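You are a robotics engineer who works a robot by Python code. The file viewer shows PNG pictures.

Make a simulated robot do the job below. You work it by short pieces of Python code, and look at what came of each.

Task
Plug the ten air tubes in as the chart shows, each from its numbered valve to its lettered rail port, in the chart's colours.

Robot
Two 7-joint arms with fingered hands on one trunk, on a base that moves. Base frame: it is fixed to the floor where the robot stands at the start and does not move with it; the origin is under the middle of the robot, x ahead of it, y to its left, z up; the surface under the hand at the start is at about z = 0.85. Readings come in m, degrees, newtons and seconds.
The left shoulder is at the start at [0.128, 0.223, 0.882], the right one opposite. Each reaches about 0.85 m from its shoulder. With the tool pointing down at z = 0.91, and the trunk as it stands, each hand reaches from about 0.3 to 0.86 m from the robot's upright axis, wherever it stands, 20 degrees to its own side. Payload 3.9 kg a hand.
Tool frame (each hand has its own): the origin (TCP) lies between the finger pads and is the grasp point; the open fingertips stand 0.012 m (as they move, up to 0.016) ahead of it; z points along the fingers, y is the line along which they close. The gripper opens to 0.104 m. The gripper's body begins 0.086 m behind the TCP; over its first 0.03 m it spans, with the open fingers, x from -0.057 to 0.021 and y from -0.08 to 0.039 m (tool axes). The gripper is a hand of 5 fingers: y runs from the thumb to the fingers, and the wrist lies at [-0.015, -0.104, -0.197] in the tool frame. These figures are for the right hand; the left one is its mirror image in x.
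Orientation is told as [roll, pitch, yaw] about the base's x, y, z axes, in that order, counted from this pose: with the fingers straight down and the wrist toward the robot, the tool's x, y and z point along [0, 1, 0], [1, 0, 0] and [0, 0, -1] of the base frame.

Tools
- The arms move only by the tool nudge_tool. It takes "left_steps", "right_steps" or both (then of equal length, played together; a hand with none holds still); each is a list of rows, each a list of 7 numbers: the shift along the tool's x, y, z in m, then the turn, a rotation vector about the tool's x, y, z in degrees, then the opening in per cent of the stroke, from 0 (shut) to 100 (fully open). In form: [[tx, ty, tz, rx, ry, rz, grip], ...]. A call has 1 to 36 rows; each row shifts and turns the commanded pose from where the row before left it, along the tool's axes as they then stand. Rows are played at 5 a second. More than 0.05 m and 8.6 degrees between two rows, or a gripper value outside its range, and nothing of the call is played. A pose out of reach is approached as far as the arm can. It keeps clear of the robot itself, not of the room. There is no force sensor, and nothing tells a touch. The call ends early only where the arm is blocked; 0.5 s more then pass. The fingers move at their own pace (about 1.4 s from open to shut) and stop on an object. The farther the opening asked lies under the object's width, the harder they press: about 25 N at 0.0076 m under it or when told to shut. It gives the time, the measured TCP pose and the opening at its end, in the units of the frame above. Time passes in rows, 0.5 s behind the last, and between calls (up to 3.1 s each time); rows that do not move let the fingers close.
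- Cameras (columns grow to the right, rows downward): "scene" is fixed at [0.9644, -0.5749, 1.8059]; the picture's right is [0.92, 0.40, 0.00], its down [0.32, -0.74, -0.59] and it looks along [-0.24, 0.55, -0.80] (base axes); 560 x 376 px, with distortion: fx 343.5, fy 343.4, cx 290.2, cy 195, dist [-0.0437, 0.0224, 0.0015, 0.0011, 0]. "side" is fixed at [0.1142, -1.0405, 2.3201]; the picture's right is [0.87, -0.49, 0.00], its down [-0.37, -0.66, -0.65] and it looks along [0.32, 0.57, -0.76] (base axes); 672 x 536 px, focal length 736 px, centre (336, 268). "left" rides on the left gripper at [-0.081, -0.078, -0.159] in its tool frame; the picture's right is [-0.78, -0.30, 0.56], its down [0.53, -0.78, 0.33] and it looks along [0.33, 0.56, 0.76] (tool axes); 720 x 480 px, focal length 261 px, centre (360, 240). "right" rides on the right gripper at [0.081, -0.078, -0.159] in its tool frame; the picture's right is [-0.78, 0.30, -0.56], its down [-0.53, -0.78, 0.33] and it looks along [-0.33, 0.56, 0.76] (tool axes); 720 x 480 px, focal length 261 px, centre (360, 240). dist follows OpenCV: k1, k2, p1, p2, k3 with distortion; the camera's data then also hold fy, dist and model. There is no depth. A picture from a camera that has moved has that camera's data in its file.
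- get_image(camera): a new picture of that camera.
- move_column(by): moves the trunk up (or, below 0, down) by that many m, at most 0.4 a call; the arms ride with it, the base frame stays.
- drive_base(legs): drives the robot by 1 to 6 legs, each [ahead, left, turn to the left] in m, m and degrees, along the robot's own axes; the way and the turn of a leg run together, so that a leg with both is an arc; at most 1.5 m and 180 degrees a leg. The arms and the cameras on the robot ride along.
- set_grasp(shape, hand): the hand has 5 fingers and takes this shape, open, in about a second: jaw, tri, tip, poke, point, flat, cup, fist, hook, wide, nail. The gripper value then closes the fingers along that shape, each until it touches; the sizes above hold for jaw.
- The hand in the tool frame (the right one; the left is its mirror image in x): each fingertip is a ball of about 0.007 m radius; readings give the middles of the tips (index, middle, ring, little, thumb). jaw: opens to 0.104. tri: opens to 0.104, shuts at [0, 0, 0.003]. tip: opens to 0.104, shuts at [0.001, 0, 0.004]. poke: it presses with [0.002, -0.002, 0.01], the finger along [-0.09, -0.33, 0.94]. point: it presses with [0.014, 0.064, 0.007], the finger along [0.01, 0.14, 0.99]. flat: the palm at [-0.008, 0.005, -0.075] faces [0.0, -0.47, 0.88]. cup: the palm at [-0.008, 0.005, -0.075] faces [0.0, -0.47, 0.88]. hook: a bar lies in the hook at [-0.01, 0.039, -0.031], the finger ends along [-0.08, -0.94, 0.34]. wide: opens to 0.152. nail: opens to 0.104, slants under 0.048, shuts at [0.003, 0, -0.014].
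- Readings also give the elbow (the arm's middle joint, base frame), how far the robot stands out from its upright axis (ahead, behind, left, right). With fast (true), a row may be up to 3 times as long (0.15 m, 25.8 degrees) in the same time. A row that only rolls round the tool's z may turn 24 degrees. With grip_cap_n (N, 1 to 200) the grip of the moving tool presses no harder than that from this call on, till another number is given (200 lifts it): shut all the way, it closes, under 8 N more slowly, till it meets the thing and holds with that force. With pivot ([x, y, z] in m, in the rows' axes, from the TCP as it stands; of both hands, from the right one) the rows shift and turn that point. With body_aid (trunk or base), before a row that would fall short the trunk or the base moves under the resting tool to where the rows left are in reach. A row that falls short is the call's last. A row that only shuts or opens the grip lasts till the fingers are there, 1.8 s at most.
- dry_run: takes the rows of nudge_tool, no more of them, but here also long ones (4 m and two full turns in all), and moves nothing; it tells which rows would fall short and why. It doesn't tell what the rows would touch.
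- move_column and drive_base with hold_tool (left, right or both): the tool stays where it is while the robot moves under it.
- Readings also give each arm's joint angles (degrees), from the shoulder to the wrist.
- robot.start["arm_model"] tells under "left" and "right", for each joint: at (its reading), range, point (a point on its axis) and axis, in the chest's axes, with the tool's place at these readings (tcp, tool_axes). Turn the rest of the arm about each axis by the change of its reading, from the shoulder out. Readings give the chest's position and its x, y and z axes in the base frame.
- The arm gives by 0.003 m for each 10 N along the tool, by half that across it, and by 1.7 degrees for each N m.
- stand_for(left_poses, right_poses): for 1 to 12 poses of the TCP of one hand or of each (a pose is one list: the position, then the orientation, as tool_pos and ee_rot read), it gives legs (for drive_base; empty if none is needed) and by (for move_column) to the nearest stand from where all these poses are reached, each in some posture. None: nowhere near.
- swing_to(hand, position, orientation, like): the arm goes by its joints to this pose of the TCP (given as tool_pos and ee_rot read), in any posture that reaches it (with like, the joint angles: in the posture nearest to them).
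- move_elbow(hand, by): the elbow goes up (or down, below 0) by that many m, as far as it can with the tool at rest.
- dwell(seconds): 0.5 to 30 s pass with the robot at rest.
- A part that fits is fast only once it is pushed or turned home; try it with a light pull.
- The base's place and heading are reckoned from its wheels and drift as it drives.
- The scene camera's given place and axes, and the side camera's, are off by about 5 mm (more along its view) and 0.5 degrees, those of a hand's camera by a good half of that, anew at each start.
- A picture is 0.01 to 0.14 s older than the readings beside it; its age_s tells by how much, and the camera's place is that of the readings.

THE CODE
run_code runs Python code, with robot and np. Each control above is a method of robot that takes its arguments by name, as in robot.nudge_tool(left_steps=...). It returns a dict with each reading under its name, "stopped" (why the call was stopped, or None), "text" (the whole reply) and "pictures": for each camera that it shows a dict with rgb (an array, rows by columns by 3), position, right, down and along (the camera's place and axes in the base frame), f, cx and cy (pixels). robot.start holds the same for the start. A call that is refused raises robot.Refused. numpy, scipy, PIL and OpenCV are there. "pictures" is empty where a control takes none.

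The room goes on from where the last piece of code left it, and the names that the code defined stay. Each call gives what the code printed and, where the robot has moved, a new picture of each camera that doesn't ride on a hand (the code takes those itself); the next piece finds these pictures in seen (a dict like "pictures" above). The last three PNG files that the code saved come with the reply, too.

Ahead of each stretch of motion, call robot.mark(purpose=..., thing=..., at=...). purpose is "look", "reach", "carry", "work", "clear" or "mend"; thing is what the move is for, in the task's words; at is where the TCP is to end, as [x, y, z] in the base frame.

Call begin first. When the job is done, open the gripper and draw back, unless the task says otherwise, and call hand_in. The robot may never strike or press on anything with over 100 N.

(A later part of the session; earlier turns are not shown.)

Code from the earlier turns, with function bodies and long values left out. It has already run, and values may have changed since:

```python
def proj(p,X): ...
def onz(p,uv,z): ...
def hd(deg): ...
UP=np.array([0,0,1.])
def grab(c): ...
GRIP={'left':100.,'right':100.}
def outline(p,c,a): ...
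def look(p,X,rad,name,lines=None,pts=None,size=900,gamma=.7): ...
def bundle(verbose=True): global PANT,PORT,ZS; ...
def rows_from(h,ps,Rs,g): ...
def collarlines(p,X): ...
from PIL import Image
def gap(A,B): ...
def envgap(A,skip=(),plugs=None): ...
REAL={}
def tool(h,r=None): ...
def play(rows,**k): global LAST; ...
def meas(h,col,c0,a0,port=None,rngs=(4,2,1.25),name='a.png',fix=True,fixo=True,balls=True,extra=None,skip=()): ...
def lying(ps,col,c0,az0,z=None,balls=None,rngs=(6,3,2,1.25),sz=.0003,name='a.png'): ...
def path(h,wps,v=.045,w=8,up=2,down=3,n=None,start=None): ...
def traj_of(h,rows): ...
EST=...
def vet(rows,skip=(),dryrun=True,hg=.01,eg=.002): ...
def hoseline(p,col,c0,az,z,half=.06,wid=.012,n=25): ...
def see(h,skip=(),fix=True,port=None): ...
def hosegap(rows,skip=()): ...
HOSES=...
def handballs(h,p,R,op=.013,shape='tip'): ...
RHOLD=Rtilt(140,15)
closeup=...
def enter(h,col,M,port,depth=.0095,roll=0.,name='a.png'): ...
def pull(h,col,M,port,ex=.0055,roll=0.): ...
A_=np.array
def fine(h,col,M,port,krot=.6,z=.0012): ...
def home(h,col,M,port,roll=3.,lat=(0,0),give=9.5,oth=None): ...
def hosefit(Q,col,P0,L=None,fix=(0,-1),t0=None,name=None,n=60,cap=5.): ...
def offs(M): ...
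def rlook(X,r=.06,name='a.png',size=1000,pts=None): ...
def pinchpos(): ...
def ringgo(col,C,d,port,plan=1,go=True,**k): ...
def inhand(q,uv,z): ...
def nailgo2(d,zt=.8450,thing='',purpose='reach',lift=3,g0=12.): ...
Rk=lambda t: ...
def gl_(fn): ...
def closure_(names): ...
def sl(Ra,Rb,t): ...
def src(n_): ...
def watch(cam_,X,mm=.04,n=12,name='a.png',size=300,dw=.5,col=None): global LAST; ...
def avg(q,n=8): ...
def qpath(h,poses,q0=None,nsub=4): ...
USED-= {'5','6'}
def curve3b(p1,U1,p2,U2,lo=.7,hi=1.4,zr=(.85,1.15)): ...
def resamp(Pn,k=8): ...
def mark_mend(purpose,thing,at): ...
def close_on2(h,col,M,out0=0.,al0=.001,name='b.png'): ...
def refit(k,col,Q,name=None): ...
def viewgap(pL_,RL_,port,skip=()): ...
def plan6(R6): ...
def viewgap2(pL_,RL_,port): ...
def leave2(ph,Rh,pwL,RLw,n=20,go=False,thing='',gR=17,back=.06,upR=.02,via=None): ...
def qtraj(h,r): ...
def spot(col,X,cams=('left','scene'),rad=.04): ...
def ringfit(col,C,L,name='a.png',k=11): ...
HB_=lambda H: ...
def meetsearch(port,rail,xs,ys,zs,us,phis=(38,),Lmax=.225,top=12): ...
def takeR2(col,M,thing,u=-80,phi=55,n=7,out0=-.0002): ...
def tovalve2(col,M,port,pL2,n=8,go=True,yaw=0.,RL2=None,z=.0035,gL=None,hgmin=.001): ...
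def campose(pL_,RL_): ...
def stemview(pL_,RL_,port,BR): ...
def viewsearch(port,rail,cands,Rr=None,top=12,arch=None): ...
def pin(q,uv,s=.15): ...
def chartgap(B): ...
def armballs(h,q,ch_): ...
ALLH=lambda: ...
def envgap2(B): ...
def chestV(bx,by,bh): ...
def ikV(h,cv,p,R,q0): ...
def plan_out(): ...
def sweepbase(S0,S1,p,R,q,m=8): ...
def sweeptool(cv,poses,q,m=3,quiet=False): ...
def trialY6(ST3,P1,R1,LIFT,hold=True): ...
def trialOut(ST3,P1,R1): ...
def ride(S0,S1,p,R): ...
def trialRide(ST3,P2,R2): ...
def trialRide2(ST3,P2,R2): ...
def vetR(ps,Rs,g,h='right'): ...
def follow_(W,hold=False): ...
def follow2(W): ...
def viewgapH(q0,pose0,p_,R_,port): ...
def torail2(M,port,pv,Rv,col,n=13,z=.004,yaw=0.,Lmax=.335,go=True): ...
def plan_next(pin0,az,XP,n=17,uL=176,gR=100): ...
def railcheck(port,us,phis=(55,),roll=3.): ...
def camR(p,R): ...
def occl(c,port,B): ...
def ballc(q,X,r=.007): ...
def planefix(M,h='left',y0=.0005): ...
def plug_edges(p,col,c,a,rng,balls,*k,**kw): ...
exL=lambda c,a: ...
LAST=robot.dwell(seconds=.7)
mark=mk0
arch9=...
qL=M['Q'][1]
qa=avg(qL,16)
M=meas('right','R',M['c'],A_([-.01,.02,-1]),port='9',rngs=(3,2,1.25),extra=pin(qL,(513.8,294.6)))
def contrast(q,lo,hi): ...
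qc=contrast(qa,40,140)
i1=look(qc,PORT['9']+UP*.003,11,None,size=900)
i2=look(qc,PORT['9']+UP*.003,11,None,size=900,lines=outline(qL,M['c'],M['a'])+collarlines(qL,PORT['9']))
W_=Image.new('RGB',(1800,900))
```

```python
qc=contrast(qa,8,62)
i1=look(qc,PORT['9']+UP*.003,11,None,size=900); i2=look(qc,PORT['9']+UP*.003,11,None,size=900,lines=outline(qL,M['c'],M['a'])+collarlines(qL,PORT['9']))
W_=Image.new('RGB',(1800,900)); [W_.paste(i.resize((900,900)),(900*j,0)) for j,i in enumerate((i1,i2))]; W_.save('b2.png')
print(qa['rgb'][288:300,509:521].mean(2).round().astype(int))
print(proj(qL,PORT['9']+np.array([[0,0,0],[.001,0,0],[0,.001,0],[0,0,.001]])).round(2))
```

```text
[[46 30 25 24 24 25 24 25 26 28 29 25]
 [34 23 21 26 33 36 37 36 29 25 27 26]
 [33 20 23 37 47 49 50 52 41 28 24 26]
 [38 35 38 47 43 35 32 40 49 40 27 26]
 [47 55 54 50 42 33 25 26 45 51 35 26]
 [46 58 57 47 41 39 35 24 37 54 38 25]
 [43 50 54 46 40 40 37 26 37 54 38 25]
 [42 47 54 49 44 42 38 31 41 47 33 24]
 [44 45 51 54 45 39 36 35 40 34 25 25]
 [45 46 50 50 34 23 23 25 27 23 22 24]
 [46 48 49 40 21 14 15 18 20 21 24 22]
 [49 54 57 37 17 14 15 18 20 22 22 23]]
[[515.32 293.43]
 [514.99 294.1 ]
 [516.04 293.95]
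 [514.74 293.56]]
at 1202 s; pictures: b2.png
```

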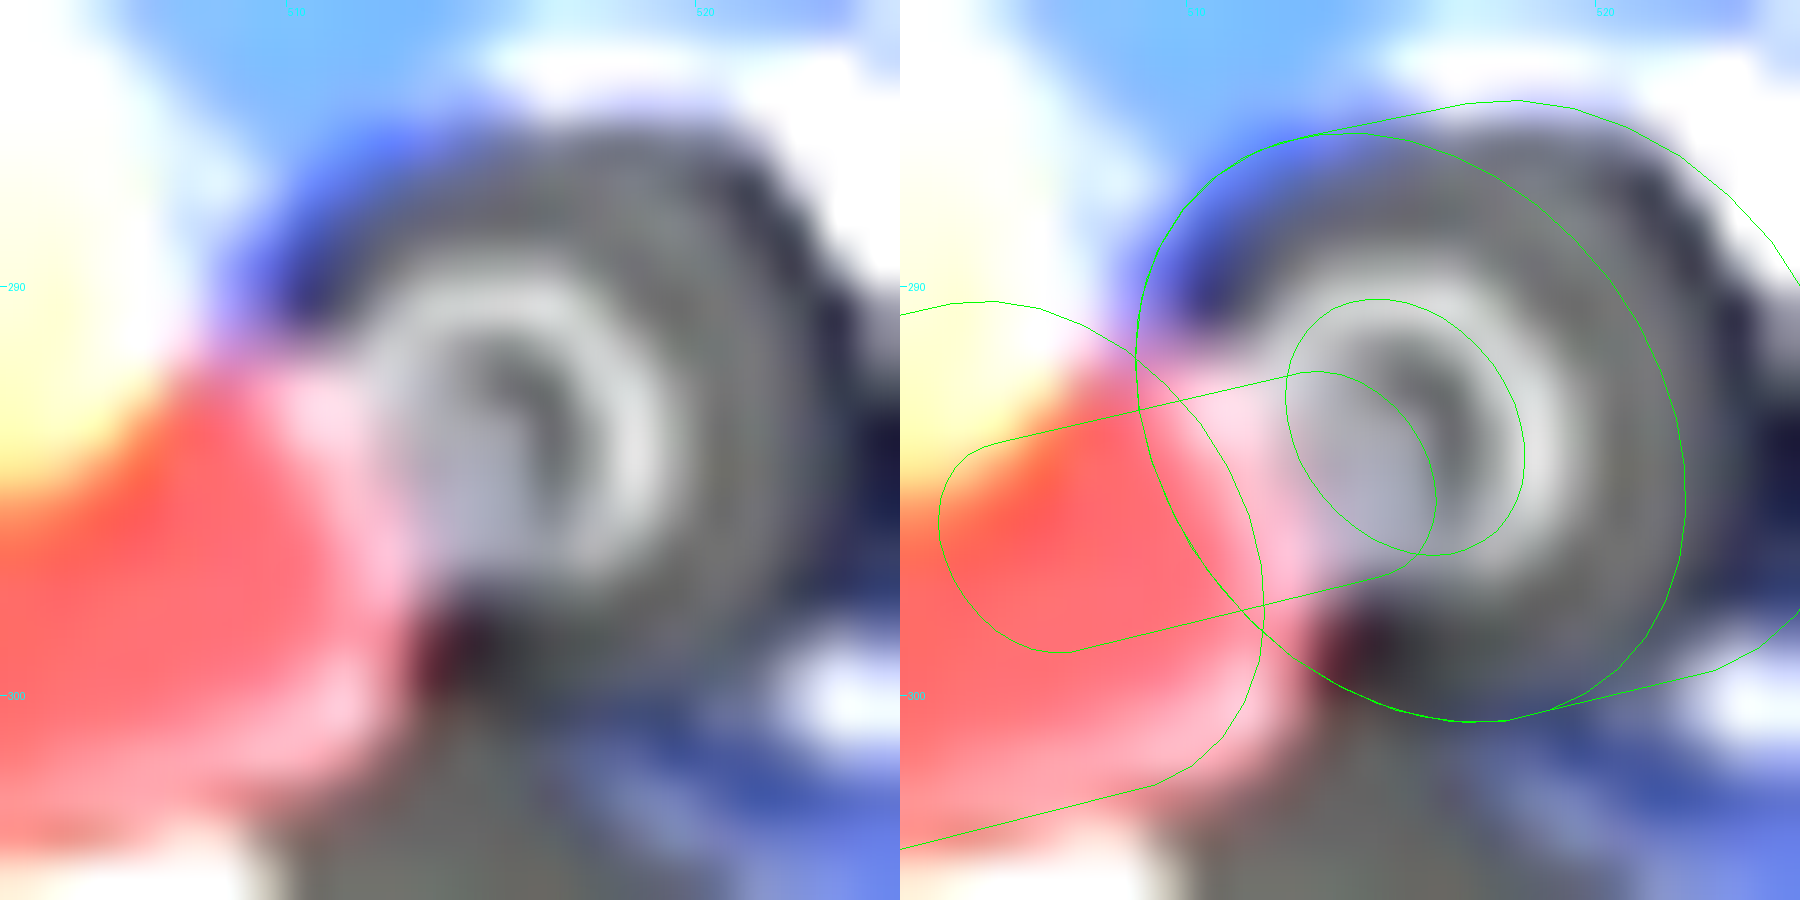

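View /workdir/runs/start0/b2.png

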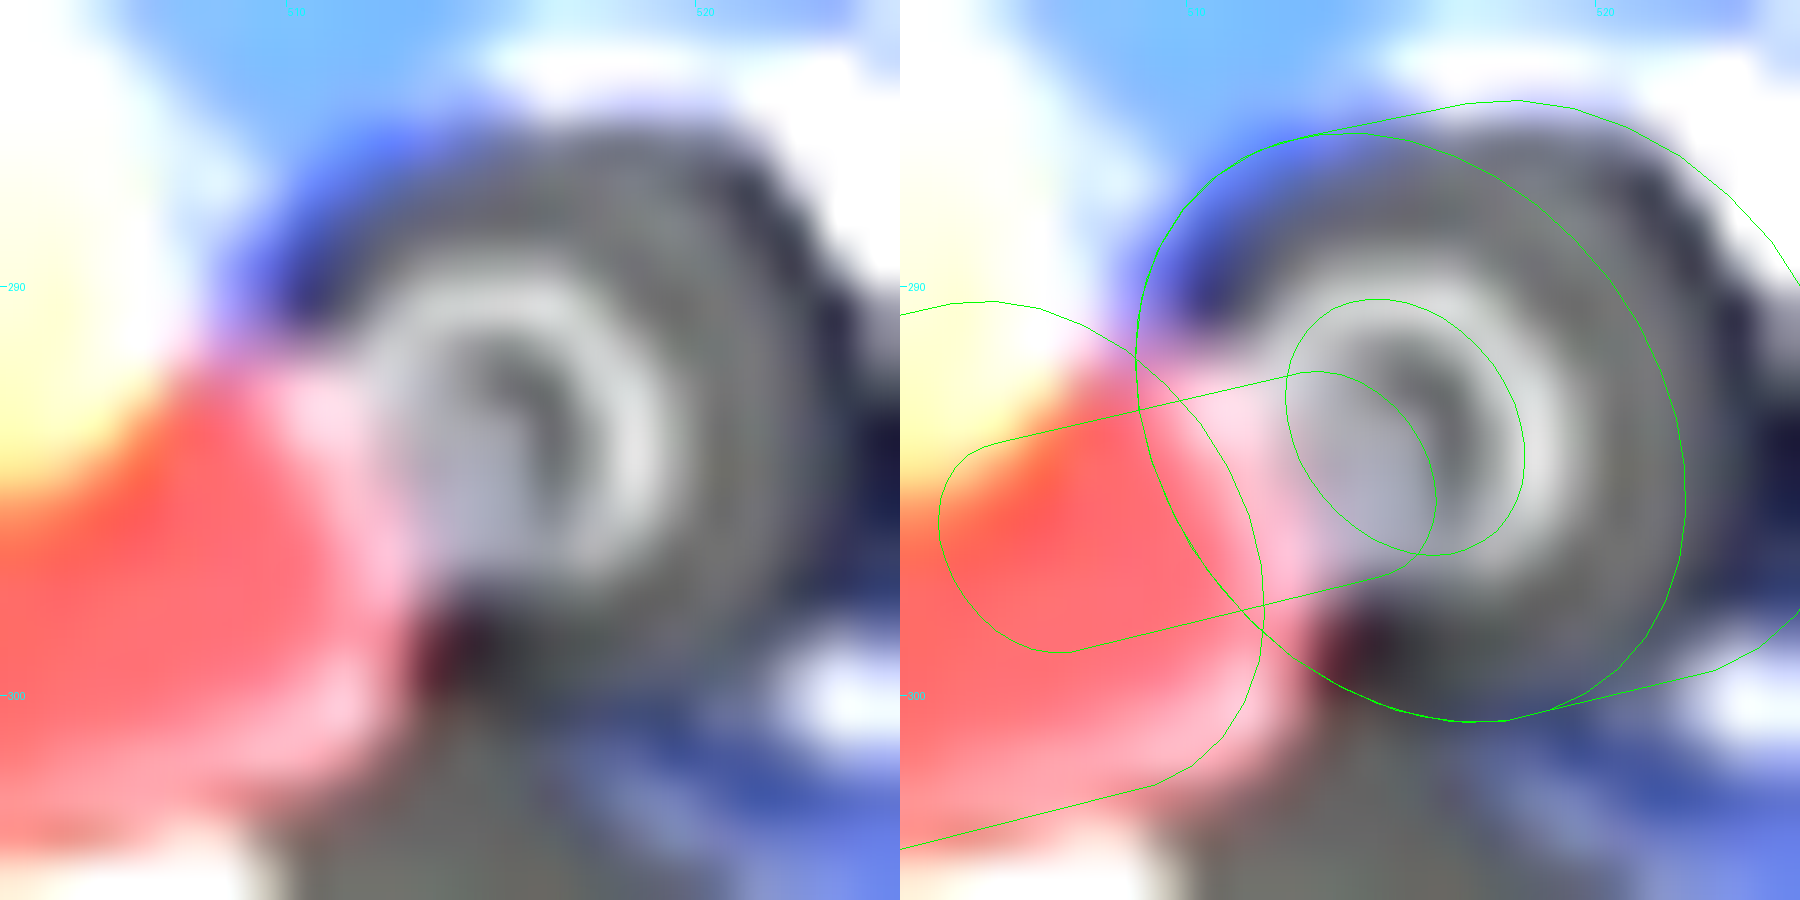

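```python
M=enter('right','R',M,'9',depth=.0075,roll=.75); print(offs(M), np.array(LAST['right_fingertips'])[[0,4]].tolist())
```

```text
fit [ 0.6919 -0.1076  0.9445] [-0.018  0.027 -0.999] [[42, 0, 17], [40, 0, 10]] [[-0.06, None, -0.17], [0.04, None, -0.35]]
right in hand: c [2.9 0.8 3.9] a [-0.756 -0.042  0.653] phi 49.2 | outward 2.2 along -2.0
tip - port [-0.6  1.2 -5.3] tilt 1.9 cams [(9, [1.2, -0.7, -0.2]), (6, [-1.0, -1.0, -0.6])] open 0.0082
give [-0.1 -0.4  2.1] turn [ 0.29 -0.31  0.03]
(np.float64(0.002151198142503219), np.float64(-0.0020234620501942656), np.float64(0.0008351463067859089)) [[0.0012, 0.0109, 0.0035], [0.0011, -0.0116, 0.0017]]
at 1203 s; pictures: scene, side, a.png
```

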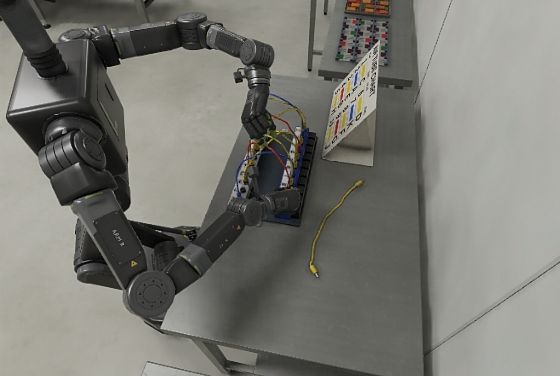

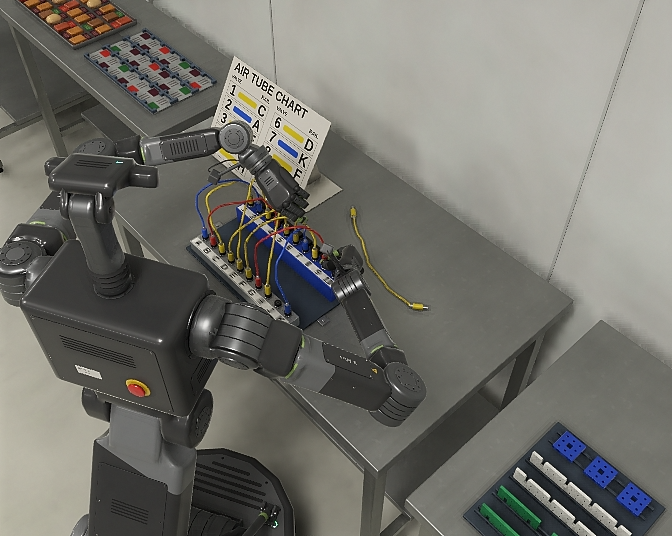

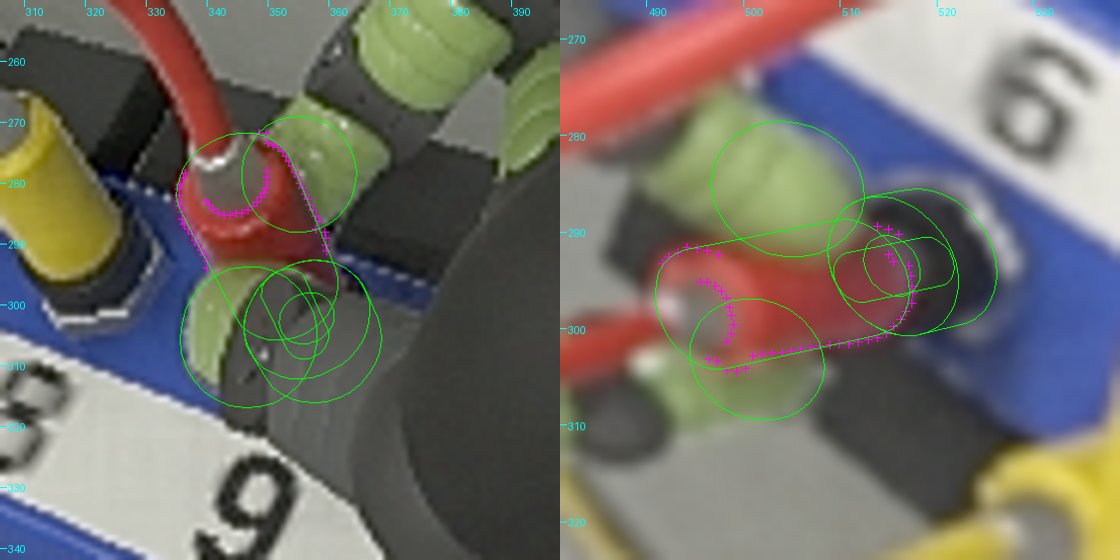

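```python
M=home('right','R',M,'9',roll=4.25,lat=(-.0005,.001)); print(offs(M), np.array(LAST['right_fingertips'])[[0,4]].tolist())
```

```text
push 14.8
hands gap 0.063
fit [ 0.6918 -0.1074  0.9375] [-0.012  0.013 -1.   ] [[41, 0, 17], [37, 0, 10]] [[-0.0, None, -0.1], [0.06, None, -0.36]]
right in hand: c [4.5 0.9 3. ] a [-0.764 -0.12   0.634] phi 50.3 | outward 2.4 along -3.9
tip - port [ -0.6   1.1 -12.3] tilt 1.0 cams [(9, [1.8, -1.1, -0.2]), (6, [-1.1, -0.5, 0.5])] open 0.0082
give [ 0.6 -1.5  8. ] turn [ 0.62 -0.74 -0.02]
(np.float64(0.0024190305138019233), np.float64(-0.003942263293633977), np.float64(0.0009097989410425807)) [[0.0012, 0.0109, 0.0035], [0.0025, -0.0105, 0.002]]
at 1205 s; pictures: scene, side, b.png
```

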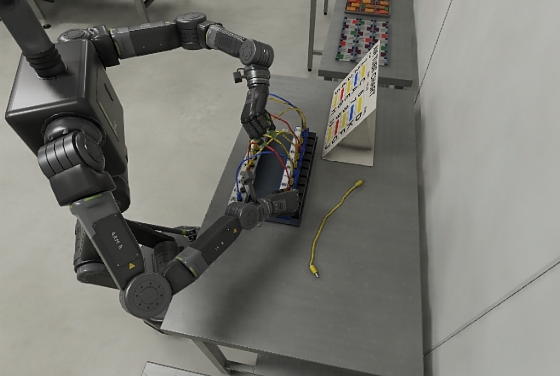

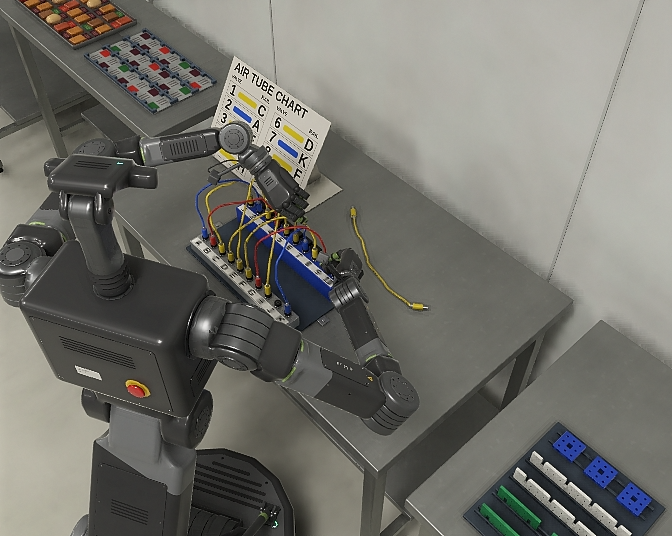

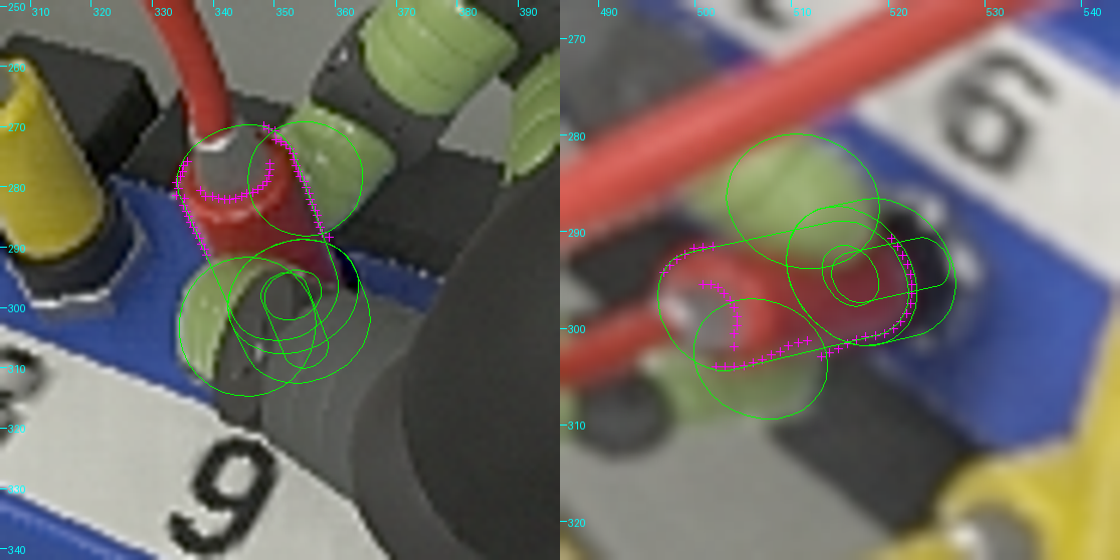

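```python
M=pull('right','R',M,'9',ex=.0045,roll=-5); print(offs(M), np.array(LAST['right_fingertips'])[[0,4]].tolist())
```

```text
fit [ 0.6919 -0.1072  0.9366] [-0.031 -0.008 -0.999] [[40, 0, 17], [38, 0, 10]] [[-0.14, None, -0.04], [0.13, None, -0.45]]
right in hand: c [1.9 0.6 4.5] a [-0.773 -0.045  0.633] phi 50.7 | outward 1.9 along -1.0
tip - port [ -0.9   0.7 -13.2] tilt 1.8 cams [(9, [1.1, -1.6, -0.8]), (6, [-0.8, -1.4, -0.4])] open 0.0078
give [ 0.6 -0.8 -2.3] turn [-0.12 -0.27 -0.26]
(np.float64(0.0018854656966972758), np.float64(-0.0009846466744080238), np.float64(0.0005888988844852717)) [[0.0012, 0.0109, 0.0035], [0.0004, -0.0111, 0.0021]]
at 1205 s; pictures: scene, side, c.png
```

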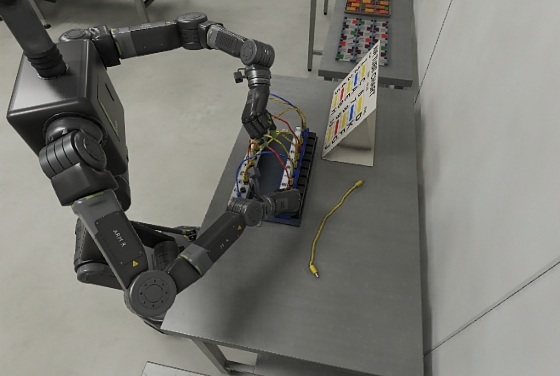

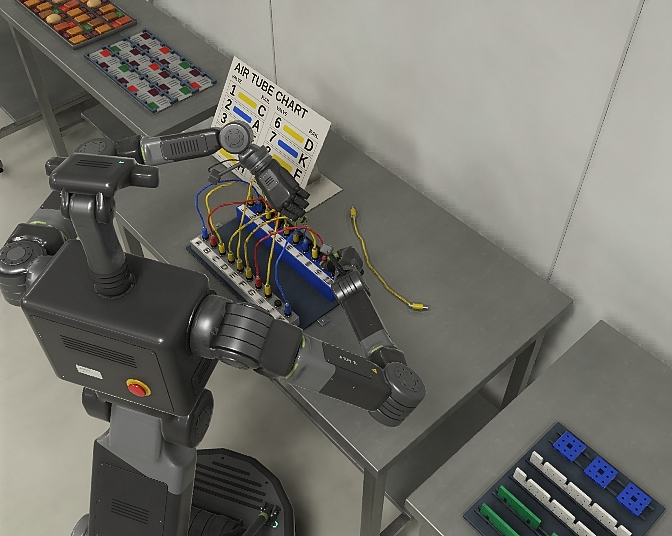

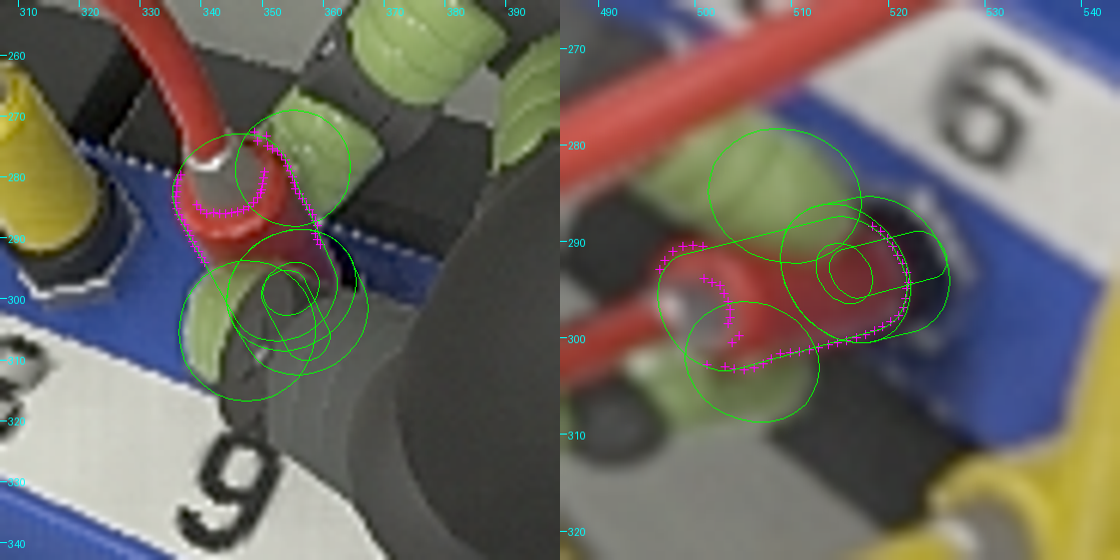

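```python
USED.add('9')
qs=avg(grab('scene')); qd=avg(grab('side'))
HOSES['9']=hosefit(M['Q']+[qs,qd],'R',resamp(arch9,8)[0] if False else np.r_[resamp(arch9,8)[0][:-1],[PORT['9']+UP*.032]],L=.349,t0=UP,name='b.png')
print(HOSES['9'][::6].round(3).tolist())
c0=onz(qs,(313.7,269.5),.857); print(c0)
cb,azb=lying([qs,qd],'Y',c0,-55)
HL=hoseline(qs,'Y',cb-hd(azb)*.05,azb+180,.854,half=.028,wid=.03,n=15); print((HL*1e3).round(1).tolist())
railcheck('J',(160,165,170,175,180,185))
```

```text
length 0.348 seen [35, 60, 51, 48]
[[0.537, -0.032, 0.934], [0.54, -0.028, 0.969], [0.544, -0.023, 1.005], [0.557, -0.026, 1.036], [0.585, -0.039, 1.054], [0.616, -0.055, 1.065], [0.644, -0.076, 1.065], [0.668, -0.094, 1.049], [0.684, -0.1, 1.019], [0.691, -0.104, 0.985]]
[ 0.8093 -0.3246  0.857 ]
fit [ 0.8098 -0.3255  0.8571] [ 0.593 -0.805  0.001] [[25, 8, 0], [31, 13, 0]] [[-0.13, -0.48, None], [-0.04, -0.07, None]]
lying at [ 0.8098 -0.3255  0.8571] az -53.6
[[-24.0, -6.2, 11.9], [-20.0, -8.9, 12.5], [-16.0, -12.5, 11.9], [-12.0, -15.2, 11.3], [-8.0, -17.7, 11.3], [-4.0, -20.2, 11.3], [0.0, -22.6, 11.3], [4.0, -25.2, 10.6], [8.0, -27.1, 8.1], [12.0, -28.4, 5.6]]
55 160 [0.0046, 0.0034, 0.0047, 0.0005, -0.0017, 0.0063] [56, 26, -91, 99, 102, -21, -115]
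55 165 [0.0053, 0.004, 0.0034, 0.0005, 0.0007, 0.0045] [60, 26, -98, 102, 85, -12, -93]
55 170 [0.0063, 0.0048, 0.0022, 0.0005, 0.0026, 0.0027] [55, 26, -94, 104, 56, -15, -66]
55 175 [0.0051, 0.0059, 0.0011, 0.0005, 0.0022, 0.0009] [48, 26, -87, 106, 41, -21, -55]
55 180 [0.0031, 0.0042, 0.0001, 0.0005, -0.0004, -0.0008] [43, 25, -84, 108, 28, -26, -45]
55 185 [0.0012, 0.0027, -0.0015, -0.0, -0.0028, -0.0028] [40, 24, -82, 110, 18, -30, -37]
at 1205 s; pictures: b.png, a.png
```

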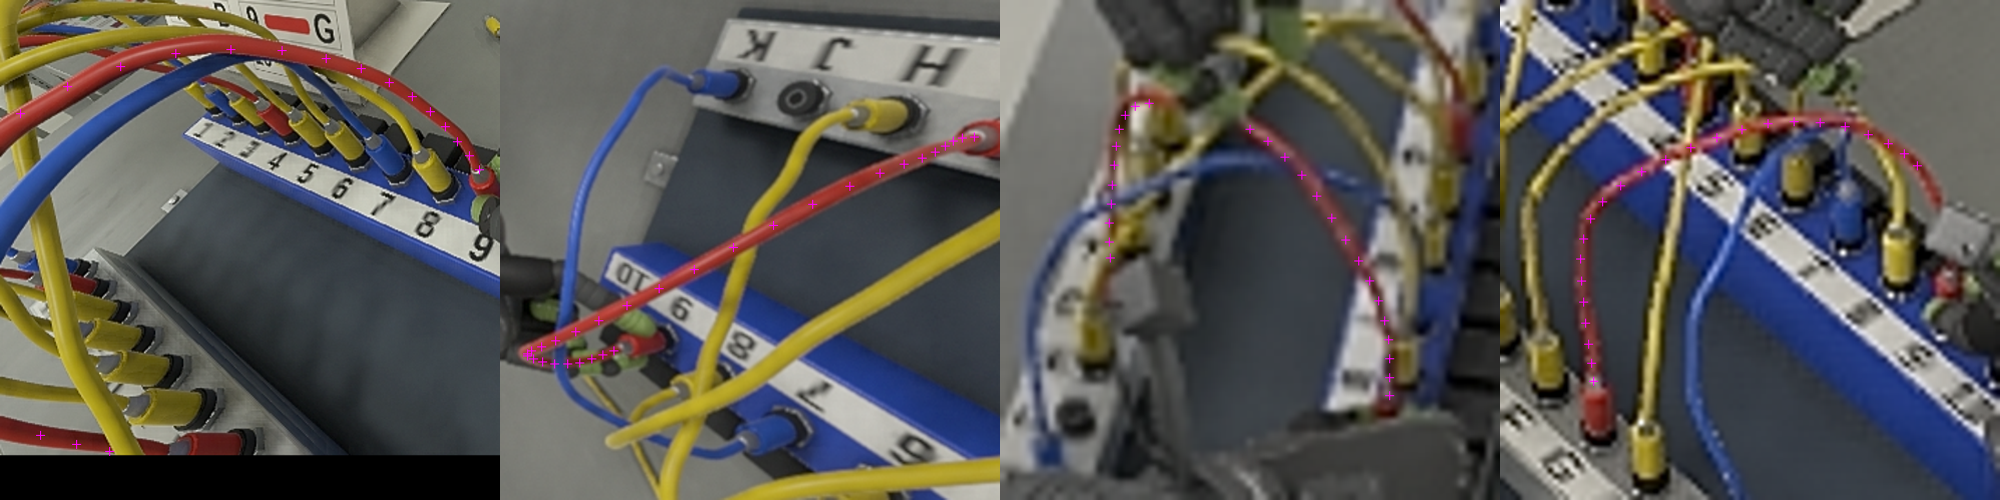

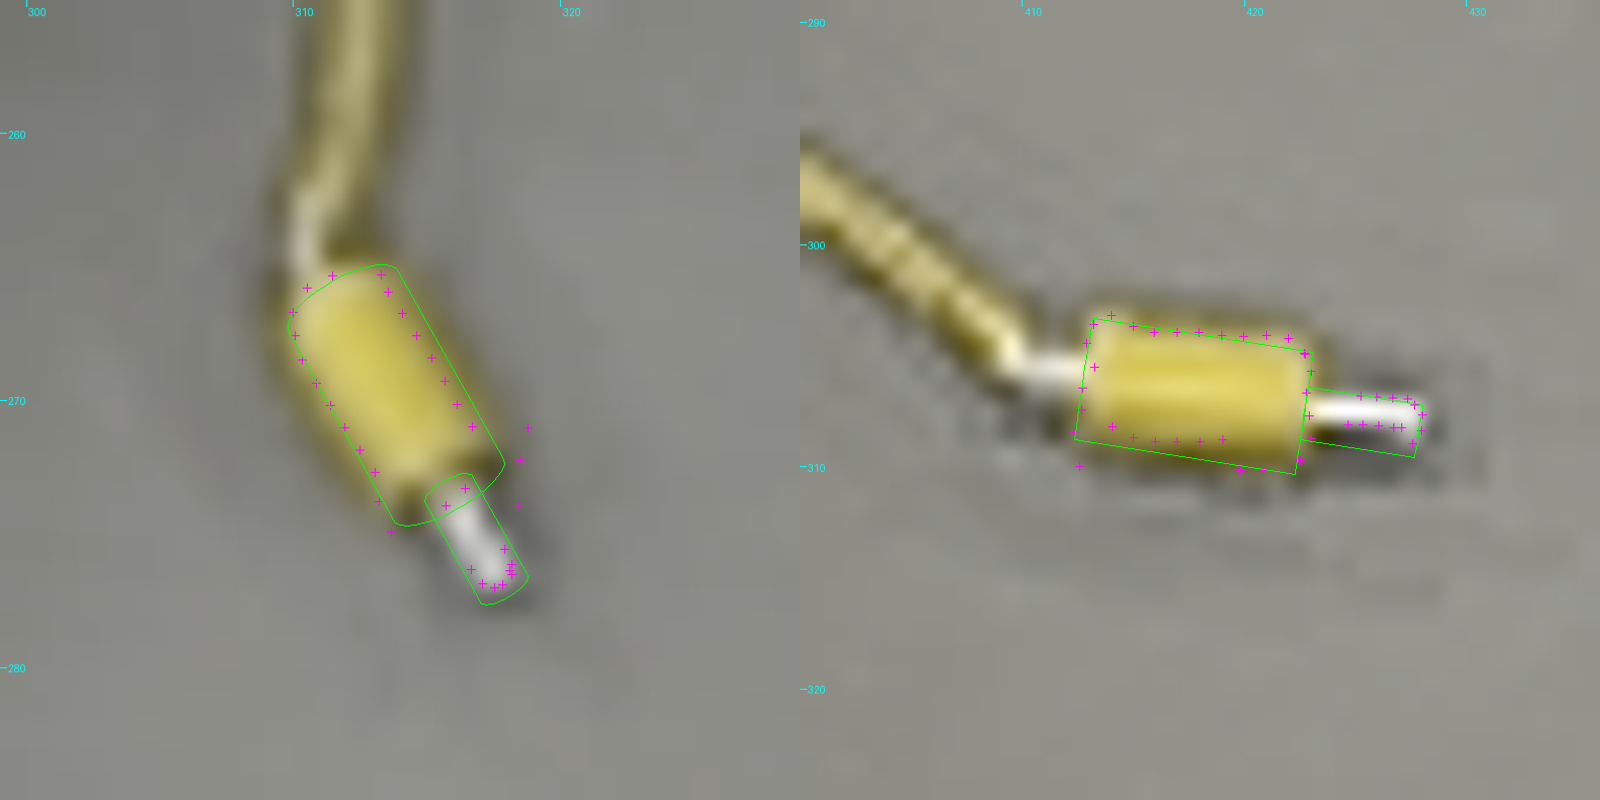

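```python
fe0=cb-hd(azb)*.019; HL=hoseline(qs,'Y',fe0+hd(95)*.03,95,.8555,half=.022,wid=.012,n=12); print((HL*1e3).round(1).tolist())
pin0=fe0+hd(94)*.012; print(pin0)
see('right',fix=True); see('left',fix=True); EST['right']=EST['left']=None
pa,Ra=tool('right'); B=handballs('right',pa,Ra,.104); print('open gap hoses',gap(B,ALLH()).round(3),'env',envgap(B,('9',)).round(3))
XPj=A_([.484,-.108,.993])
rows,pe,pwL=plan_next(pin0,97,XPj,n=17,uL=173)
print(vet(rows,skip=('9',)),hosegap(rows)); print(qtraj('left',rows['left'])[::2].round().astype(int)); print(qtraj('right',rows['right'])[::2].round().astype(int))
_=vetR(*traj_of('right',rows['right']),[w[6] for w in rows['right']]); _=vetR(*traj_of('left',rows['left']),[w[6] for w in rows['left']],h='left')
```

```text
[[-22.0, -1.0, 9.5], [-18.0, -1.7, 9.5], [-14.0, -2.4, 9.3], [-10.0, -2.9, 9.5], [-6.0, -3.0, 9.3], [-2.0, -3.2, 9.3], [2.0, -3.3, 9.5], [6.0, -3.3, 9.5], [10.0, -3.2, 9.5], [14.0, -3.4, 9.5], [18.0, -3.5, 9.5], [22.0, -3.8, 9.3]]
[ 0.7977 -0.2982  0.8571]
open gap hoses 0.027 env 0.016
17 rows; hands gap 0.057 at 0 env {'right': (0.019, 0), 'left': (0.111, 16)}
  right margin 31.0 joint 4 jump 4.0 min|q6| 28.0 err 0.0001 end [38, 63, -54, 94, 36, -58, 60] row max 0.024 4.6
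  left margin 8.0 joint 4 jump 11.0 min|q6| 30.0 err 0.0001 end [60, 38, -91, 135, 31, -33, -33] row max 0.032 2.2
  hoses {'right': (0.03, 0, '9'), 'left': (0.057, 1, '9')}
True 0.03
[[ 87  10 -80  77 119 -59 -97]
 [ 87  15 -81  87 117 -56 -92]
 [ 88  24 -83 105 112 -48 -81]
 [ 90  32 -87 122 100 -38 -67]
 [ 89  36 -93 132  81 -31 -52]
 [ 82  37 -94 135  61 -31 -40]
 [ 71  38 -92 136  45 -32 -35]
 [ 63  38 -91 136  34 -33 -33]
 [ 60  38 -91 135  31 -33 -33]]
[[ 20  56 -41 107  31 -28  90]
 [ 21  61 -41 110  35 -30  89]
 [ 26  68 -43 113  42 -35  85]
 [ 32  70 -45 112  46 -43  78]
 [ 36  70 -46 109  49 -51  71]
 [ 39  69 -48 105  48 -56  64]
 [ 40  66 -51 100  42 -59  61]
 [ 39  64 -53  95  37 -59  60]
 [ 38  63 -54  94  36 -58  60]]
  hoses 0.03 chart hand/arm 0.225 0.429 table 0.032 q2 max 70.0 q6 min 28.0
  hoses 0.057 chart hand/arm 0.314 0.355 table 0.161 q2 max 38.0 q6 min 30.0
at 1205 s; pictures: scene, side
```

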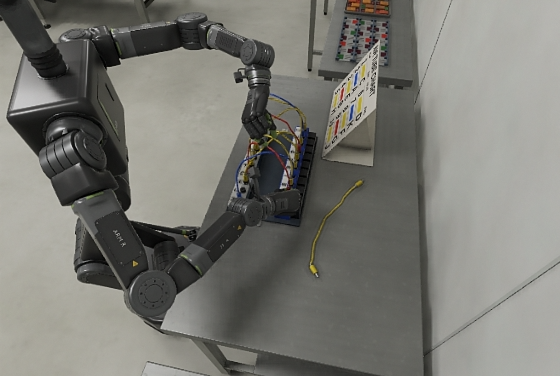

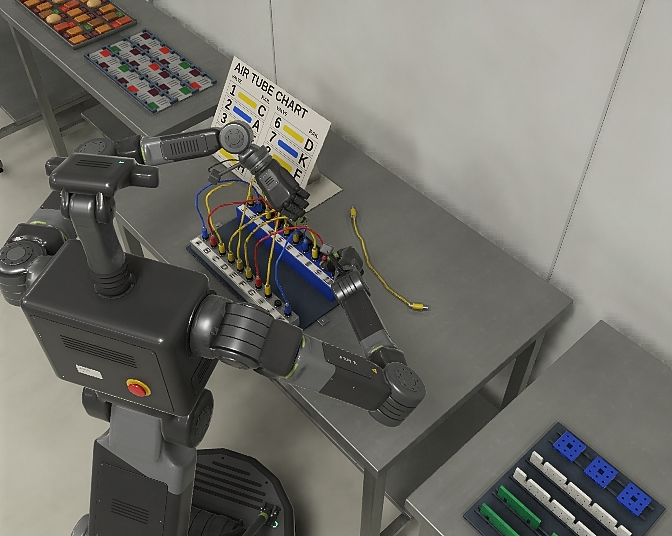

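```python
pin0=fe0+hd(94)*.012+hd(185)*-.0015
mark('clear','red tube in valve 9',pa-Ra[:,2]*.06*A_([1,1,.6])+UP*.02)
LAST=robot.set_grasp(shape='nail',hand='right'); GRIP['right']=100; EST['right']=None
rows,pe,pwL=plan_next(pin0,93,XPj,n=16,uL=173)
if vet(rows,skip=('9',)) and hosegap(rows)>.01:
    mark('reach','yellow tube, hose at its outer plug',pe); play(rows); EST['right']=EST['left']=None
q=rlook(np.r_[pin0[:2],.855],.06,pts=[np.r_[pin0[:2],.855],cb])
print(tool('right')[0].round(4),REAL['right'][0].round(4))
```

```text
16 rows; hands gap 0.055 at 0 env {'right': (0.019, 0), 'left': (0.111, 15)}
  right margin 31.0 joint 4 jump 5.0 min|q6| 28.0 err 0.0001 end [38, 62, -53, 94, 34, -61, 63] row max 0.025 5.1
  left margin 8.0 joint 4 jump 12.0 min|q6| 30.0 err 0.0002 end [60, 38, -91, 135, 30, -33, -32] row max 0.033 2.5
  hoses {'right': (0.027, 0, '9'), 'left': (0.058, 1, '9')}
0 [0. 0. 0.]
[ 0.7985 -0.3045  0.8912] [ 0.7965 -0.3047  0.8926]
at 1210 s; pictures: scene, side, a.png
```

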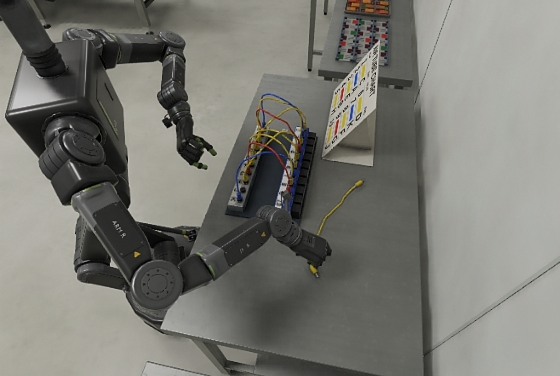

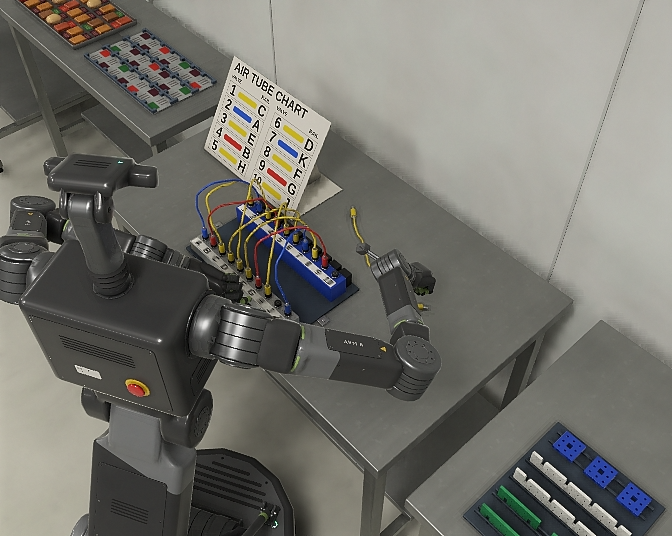

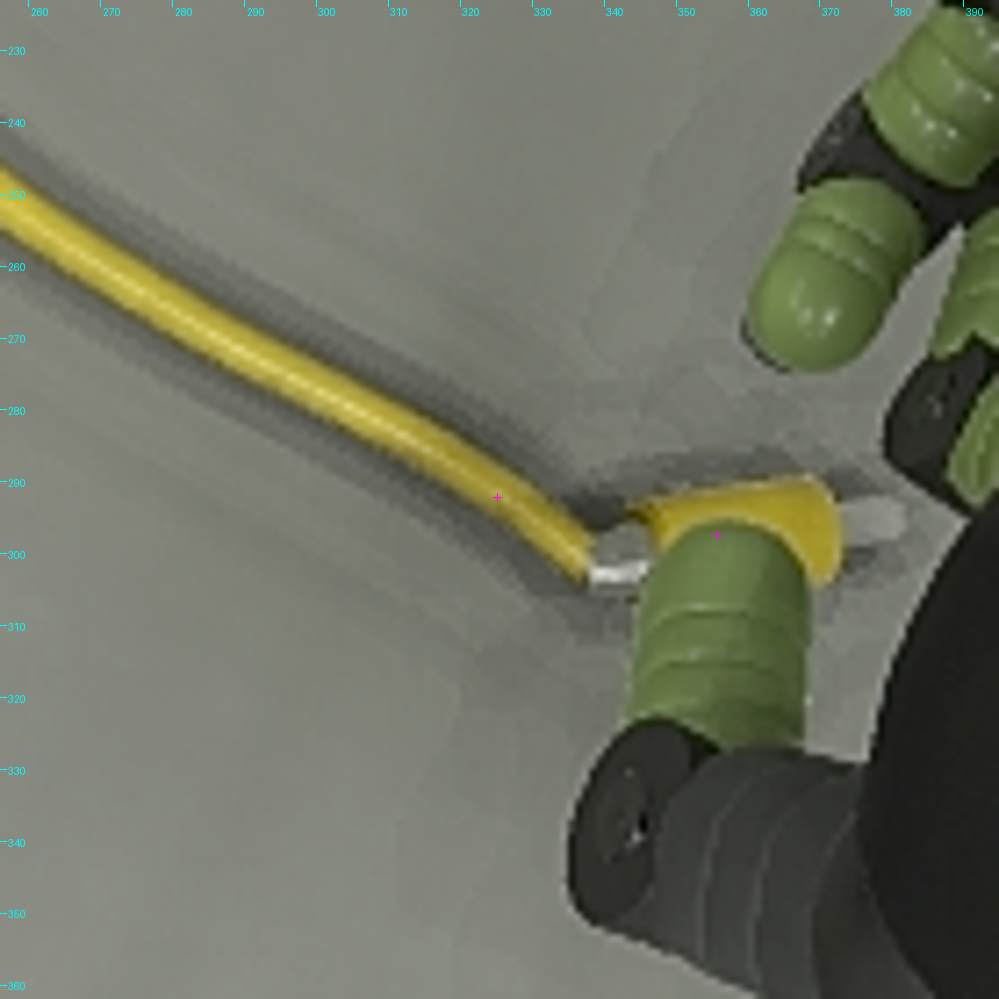

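```python
fe=onz(q,(338,300.8),.857); print(fe.round(4))
HL=hoseline(q,'Y',fe+hd(93)*.022,93,.8555,half=.018,wid=.008,n=13); print((HL*1e3).round(1).tolist())
off=np.interp(-.010,HL[:,0],HL[:,1]); tg=fe+hd(93)*.012+hd(183)*off
pp_=pinchpos(); d=(tg-pp_)[:2]; print(tg.round(4),pp_.round(4),(d*1e3).round(1),np.array(LAST['right_fingertips'])[[0,4]].tolist())
if np.linalg.norm(d)<.009: q=nailgo2(d,zt=.845,thing='yellow tube, hose at its outer plug',g0=14.)
```

```text
[ 0.7982 -0.3111  0.857 ]
[[-18.0, -1.0, 5.3], [-15.0, -1.4, 5.2], [-12.0, -2.2, 5.2], [-9.0, -2.4, 5.2], [-6.0, -2.4, 5.0], [-3.0, -2.6, 5.2], [0.0, -2.8, 5.0], [3.0, -2.9, 5.0], [6.0, -2.8, 5.2], [9.0, -2.5, 5.2], [12.0, -2.4, 5.0], [15.0, -2.4, 5.2], [18.0, -2.2, 5.2]]
[ 0.7999 -0.299   0.857 ] [ 0.7961 -0.3018  0.8926] [3.8 2.7] [[0.0033, 0.0162, -0.0135], [0.0015, -0.0177, -0.015]]
took 3.7999999999999545 [[0.0042, 0.0049, -0.0125], [0.0033, -0.0095, -0.0141]] [ 0.8045 -0.3     0.8716]
at 1214 s; pictures: scene, side, a.png
```

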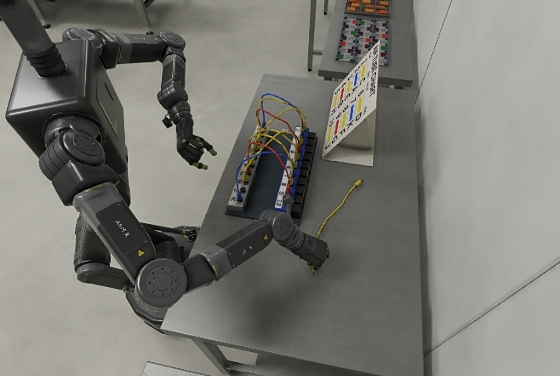

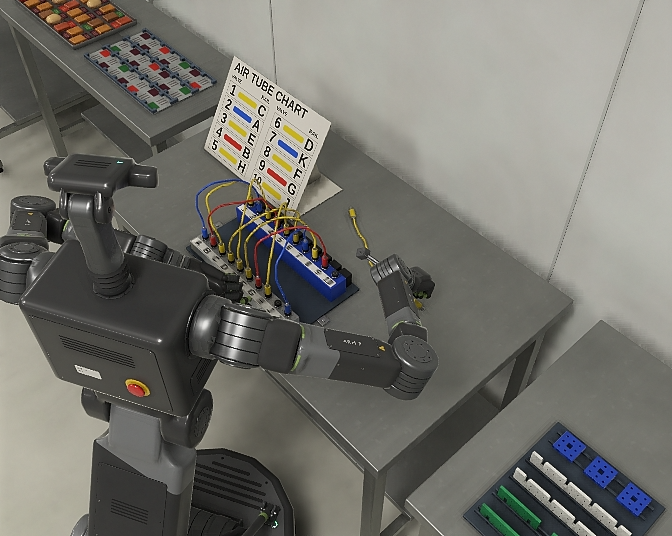

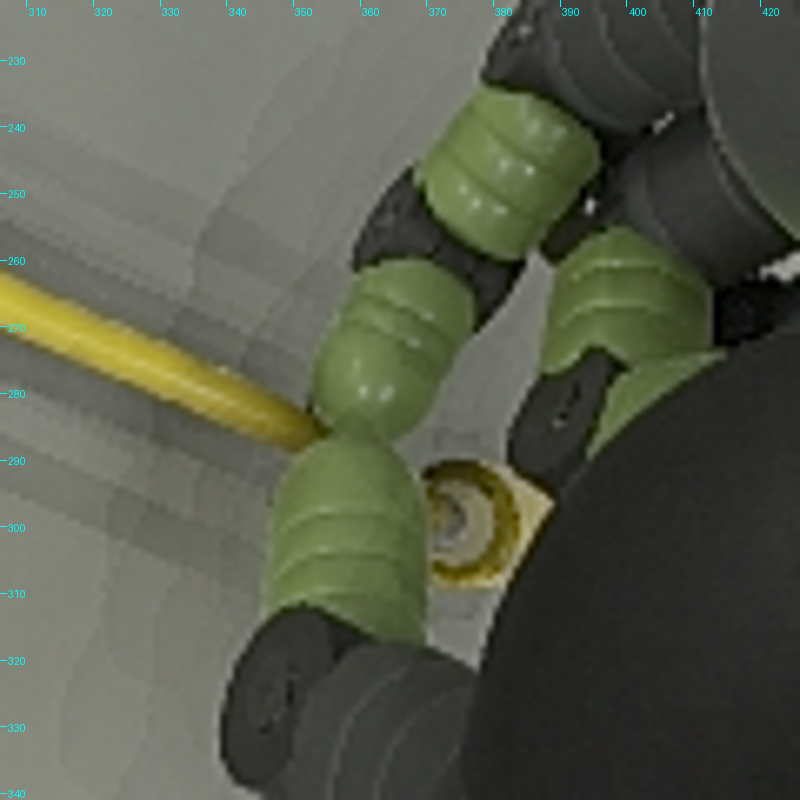

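```python
EST['right']=None; pa,Ra=tool('right')
OFFH=A_([-.057,.048,-.32]); pH=XPj-OFFH; print(pH)
W=[(A_([.82,-.255,.97]),sl(Ra,RHOLD,.12),0),(A_([.843,-.195,1.07]),sl(Ra,RHOLD,.3),0),(A_([.853,-.175,1.15]),sl(Ra,RHOLD,.48),0),(A_([.845,-.20,1.23]),sl(Ra,RHOLD,.68),0),(A_([.785,-.285,1.295]),sl(Ra,RHOLD,.9),0),(A_([.68,-.34,1.31]),RHOLD,0),(A_([.58,-.295,1.313]),RHOLD,0),(A_([.543,-.215,1.313]),RHOLD,0),(pH,RHOLD,0)]
P_=path('right',W,v=.032,w=6,up=3,down=7); rows={'right':rows_from('right',*P_)}
ok=vet(rows); o=vetR(*P_); print(qtraj('right',rows['right'])[::3].round().astype(int)); print(LAST['right_joint angles'])
```

```text
[ 0.541 -0.156  1.313]
33 rows; hands gap 0.228 at 32 env {'right': (0.014, 0)}
  right margin 12.0 joint 6 jump 7.0 min|q6| 58.0 err 0.0002 end [89, 52, -37, 120, 97, -101, 53] row max 0.035 3.7
  hoses 0.101 chart hand/arm 0.286 0.394 table 0.017 q2 max 79.0 q6 min 59.0
[[  39   59  -54   90   34  -59   62]
 [  46   59  -52   92   41  -65   54]
 [  58   53  -50   88   49  -73   44]
 [  70   47  -49   78   57  -79   31]
 [  80   46  -45   70   68  -86   15]
 [  86   51  -40   69   78  -96    5]
 [  83   62  -33   79   90 -103    4]
 [  76   75  -26   96  105 -102   11]
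 [  76   77  -24  115  110  -99   29]
 [  85   62  -30  122  104 -101   47]
 [  88   53  -36  120   98 -101   52]]
[37.3, 59.9, -53.9, 90.5, 32.6, -58.3, 63.8]
at 1214 s; pictures: scene, side
```

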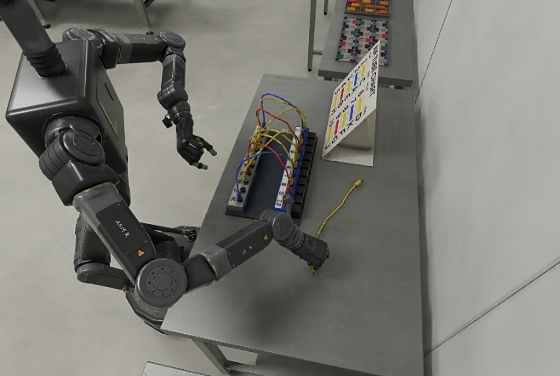

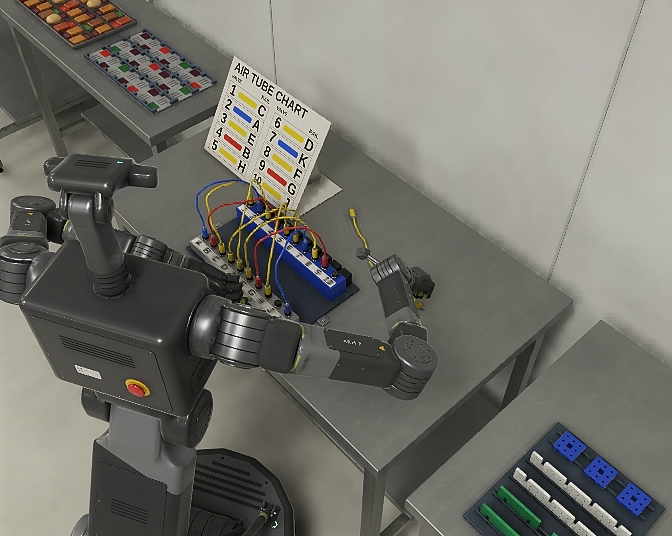

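```python
mark('carry','yellow tube, to hang its plug before port J',pH)
play(rows,grip_cap_n=12); EST['right']=None
print(np.array(LAST['right_fingertips'])[[0,4]].tolist(),LAST['right_joint angles'])
LAST=robot.dwell(seconds=18)
q=see('left',fix=True); Image.fromarray(q['rgb']).save('a.png')
```

```text
[[0.005, 0.0046, -0.0133], [0.0033, -0.0095, -0.0141]] [87.1, 52.4, -35.6, 122.2, 96.7, -100.6, 54.0]
at 1239 s; pictures: scene, side, a.png
```

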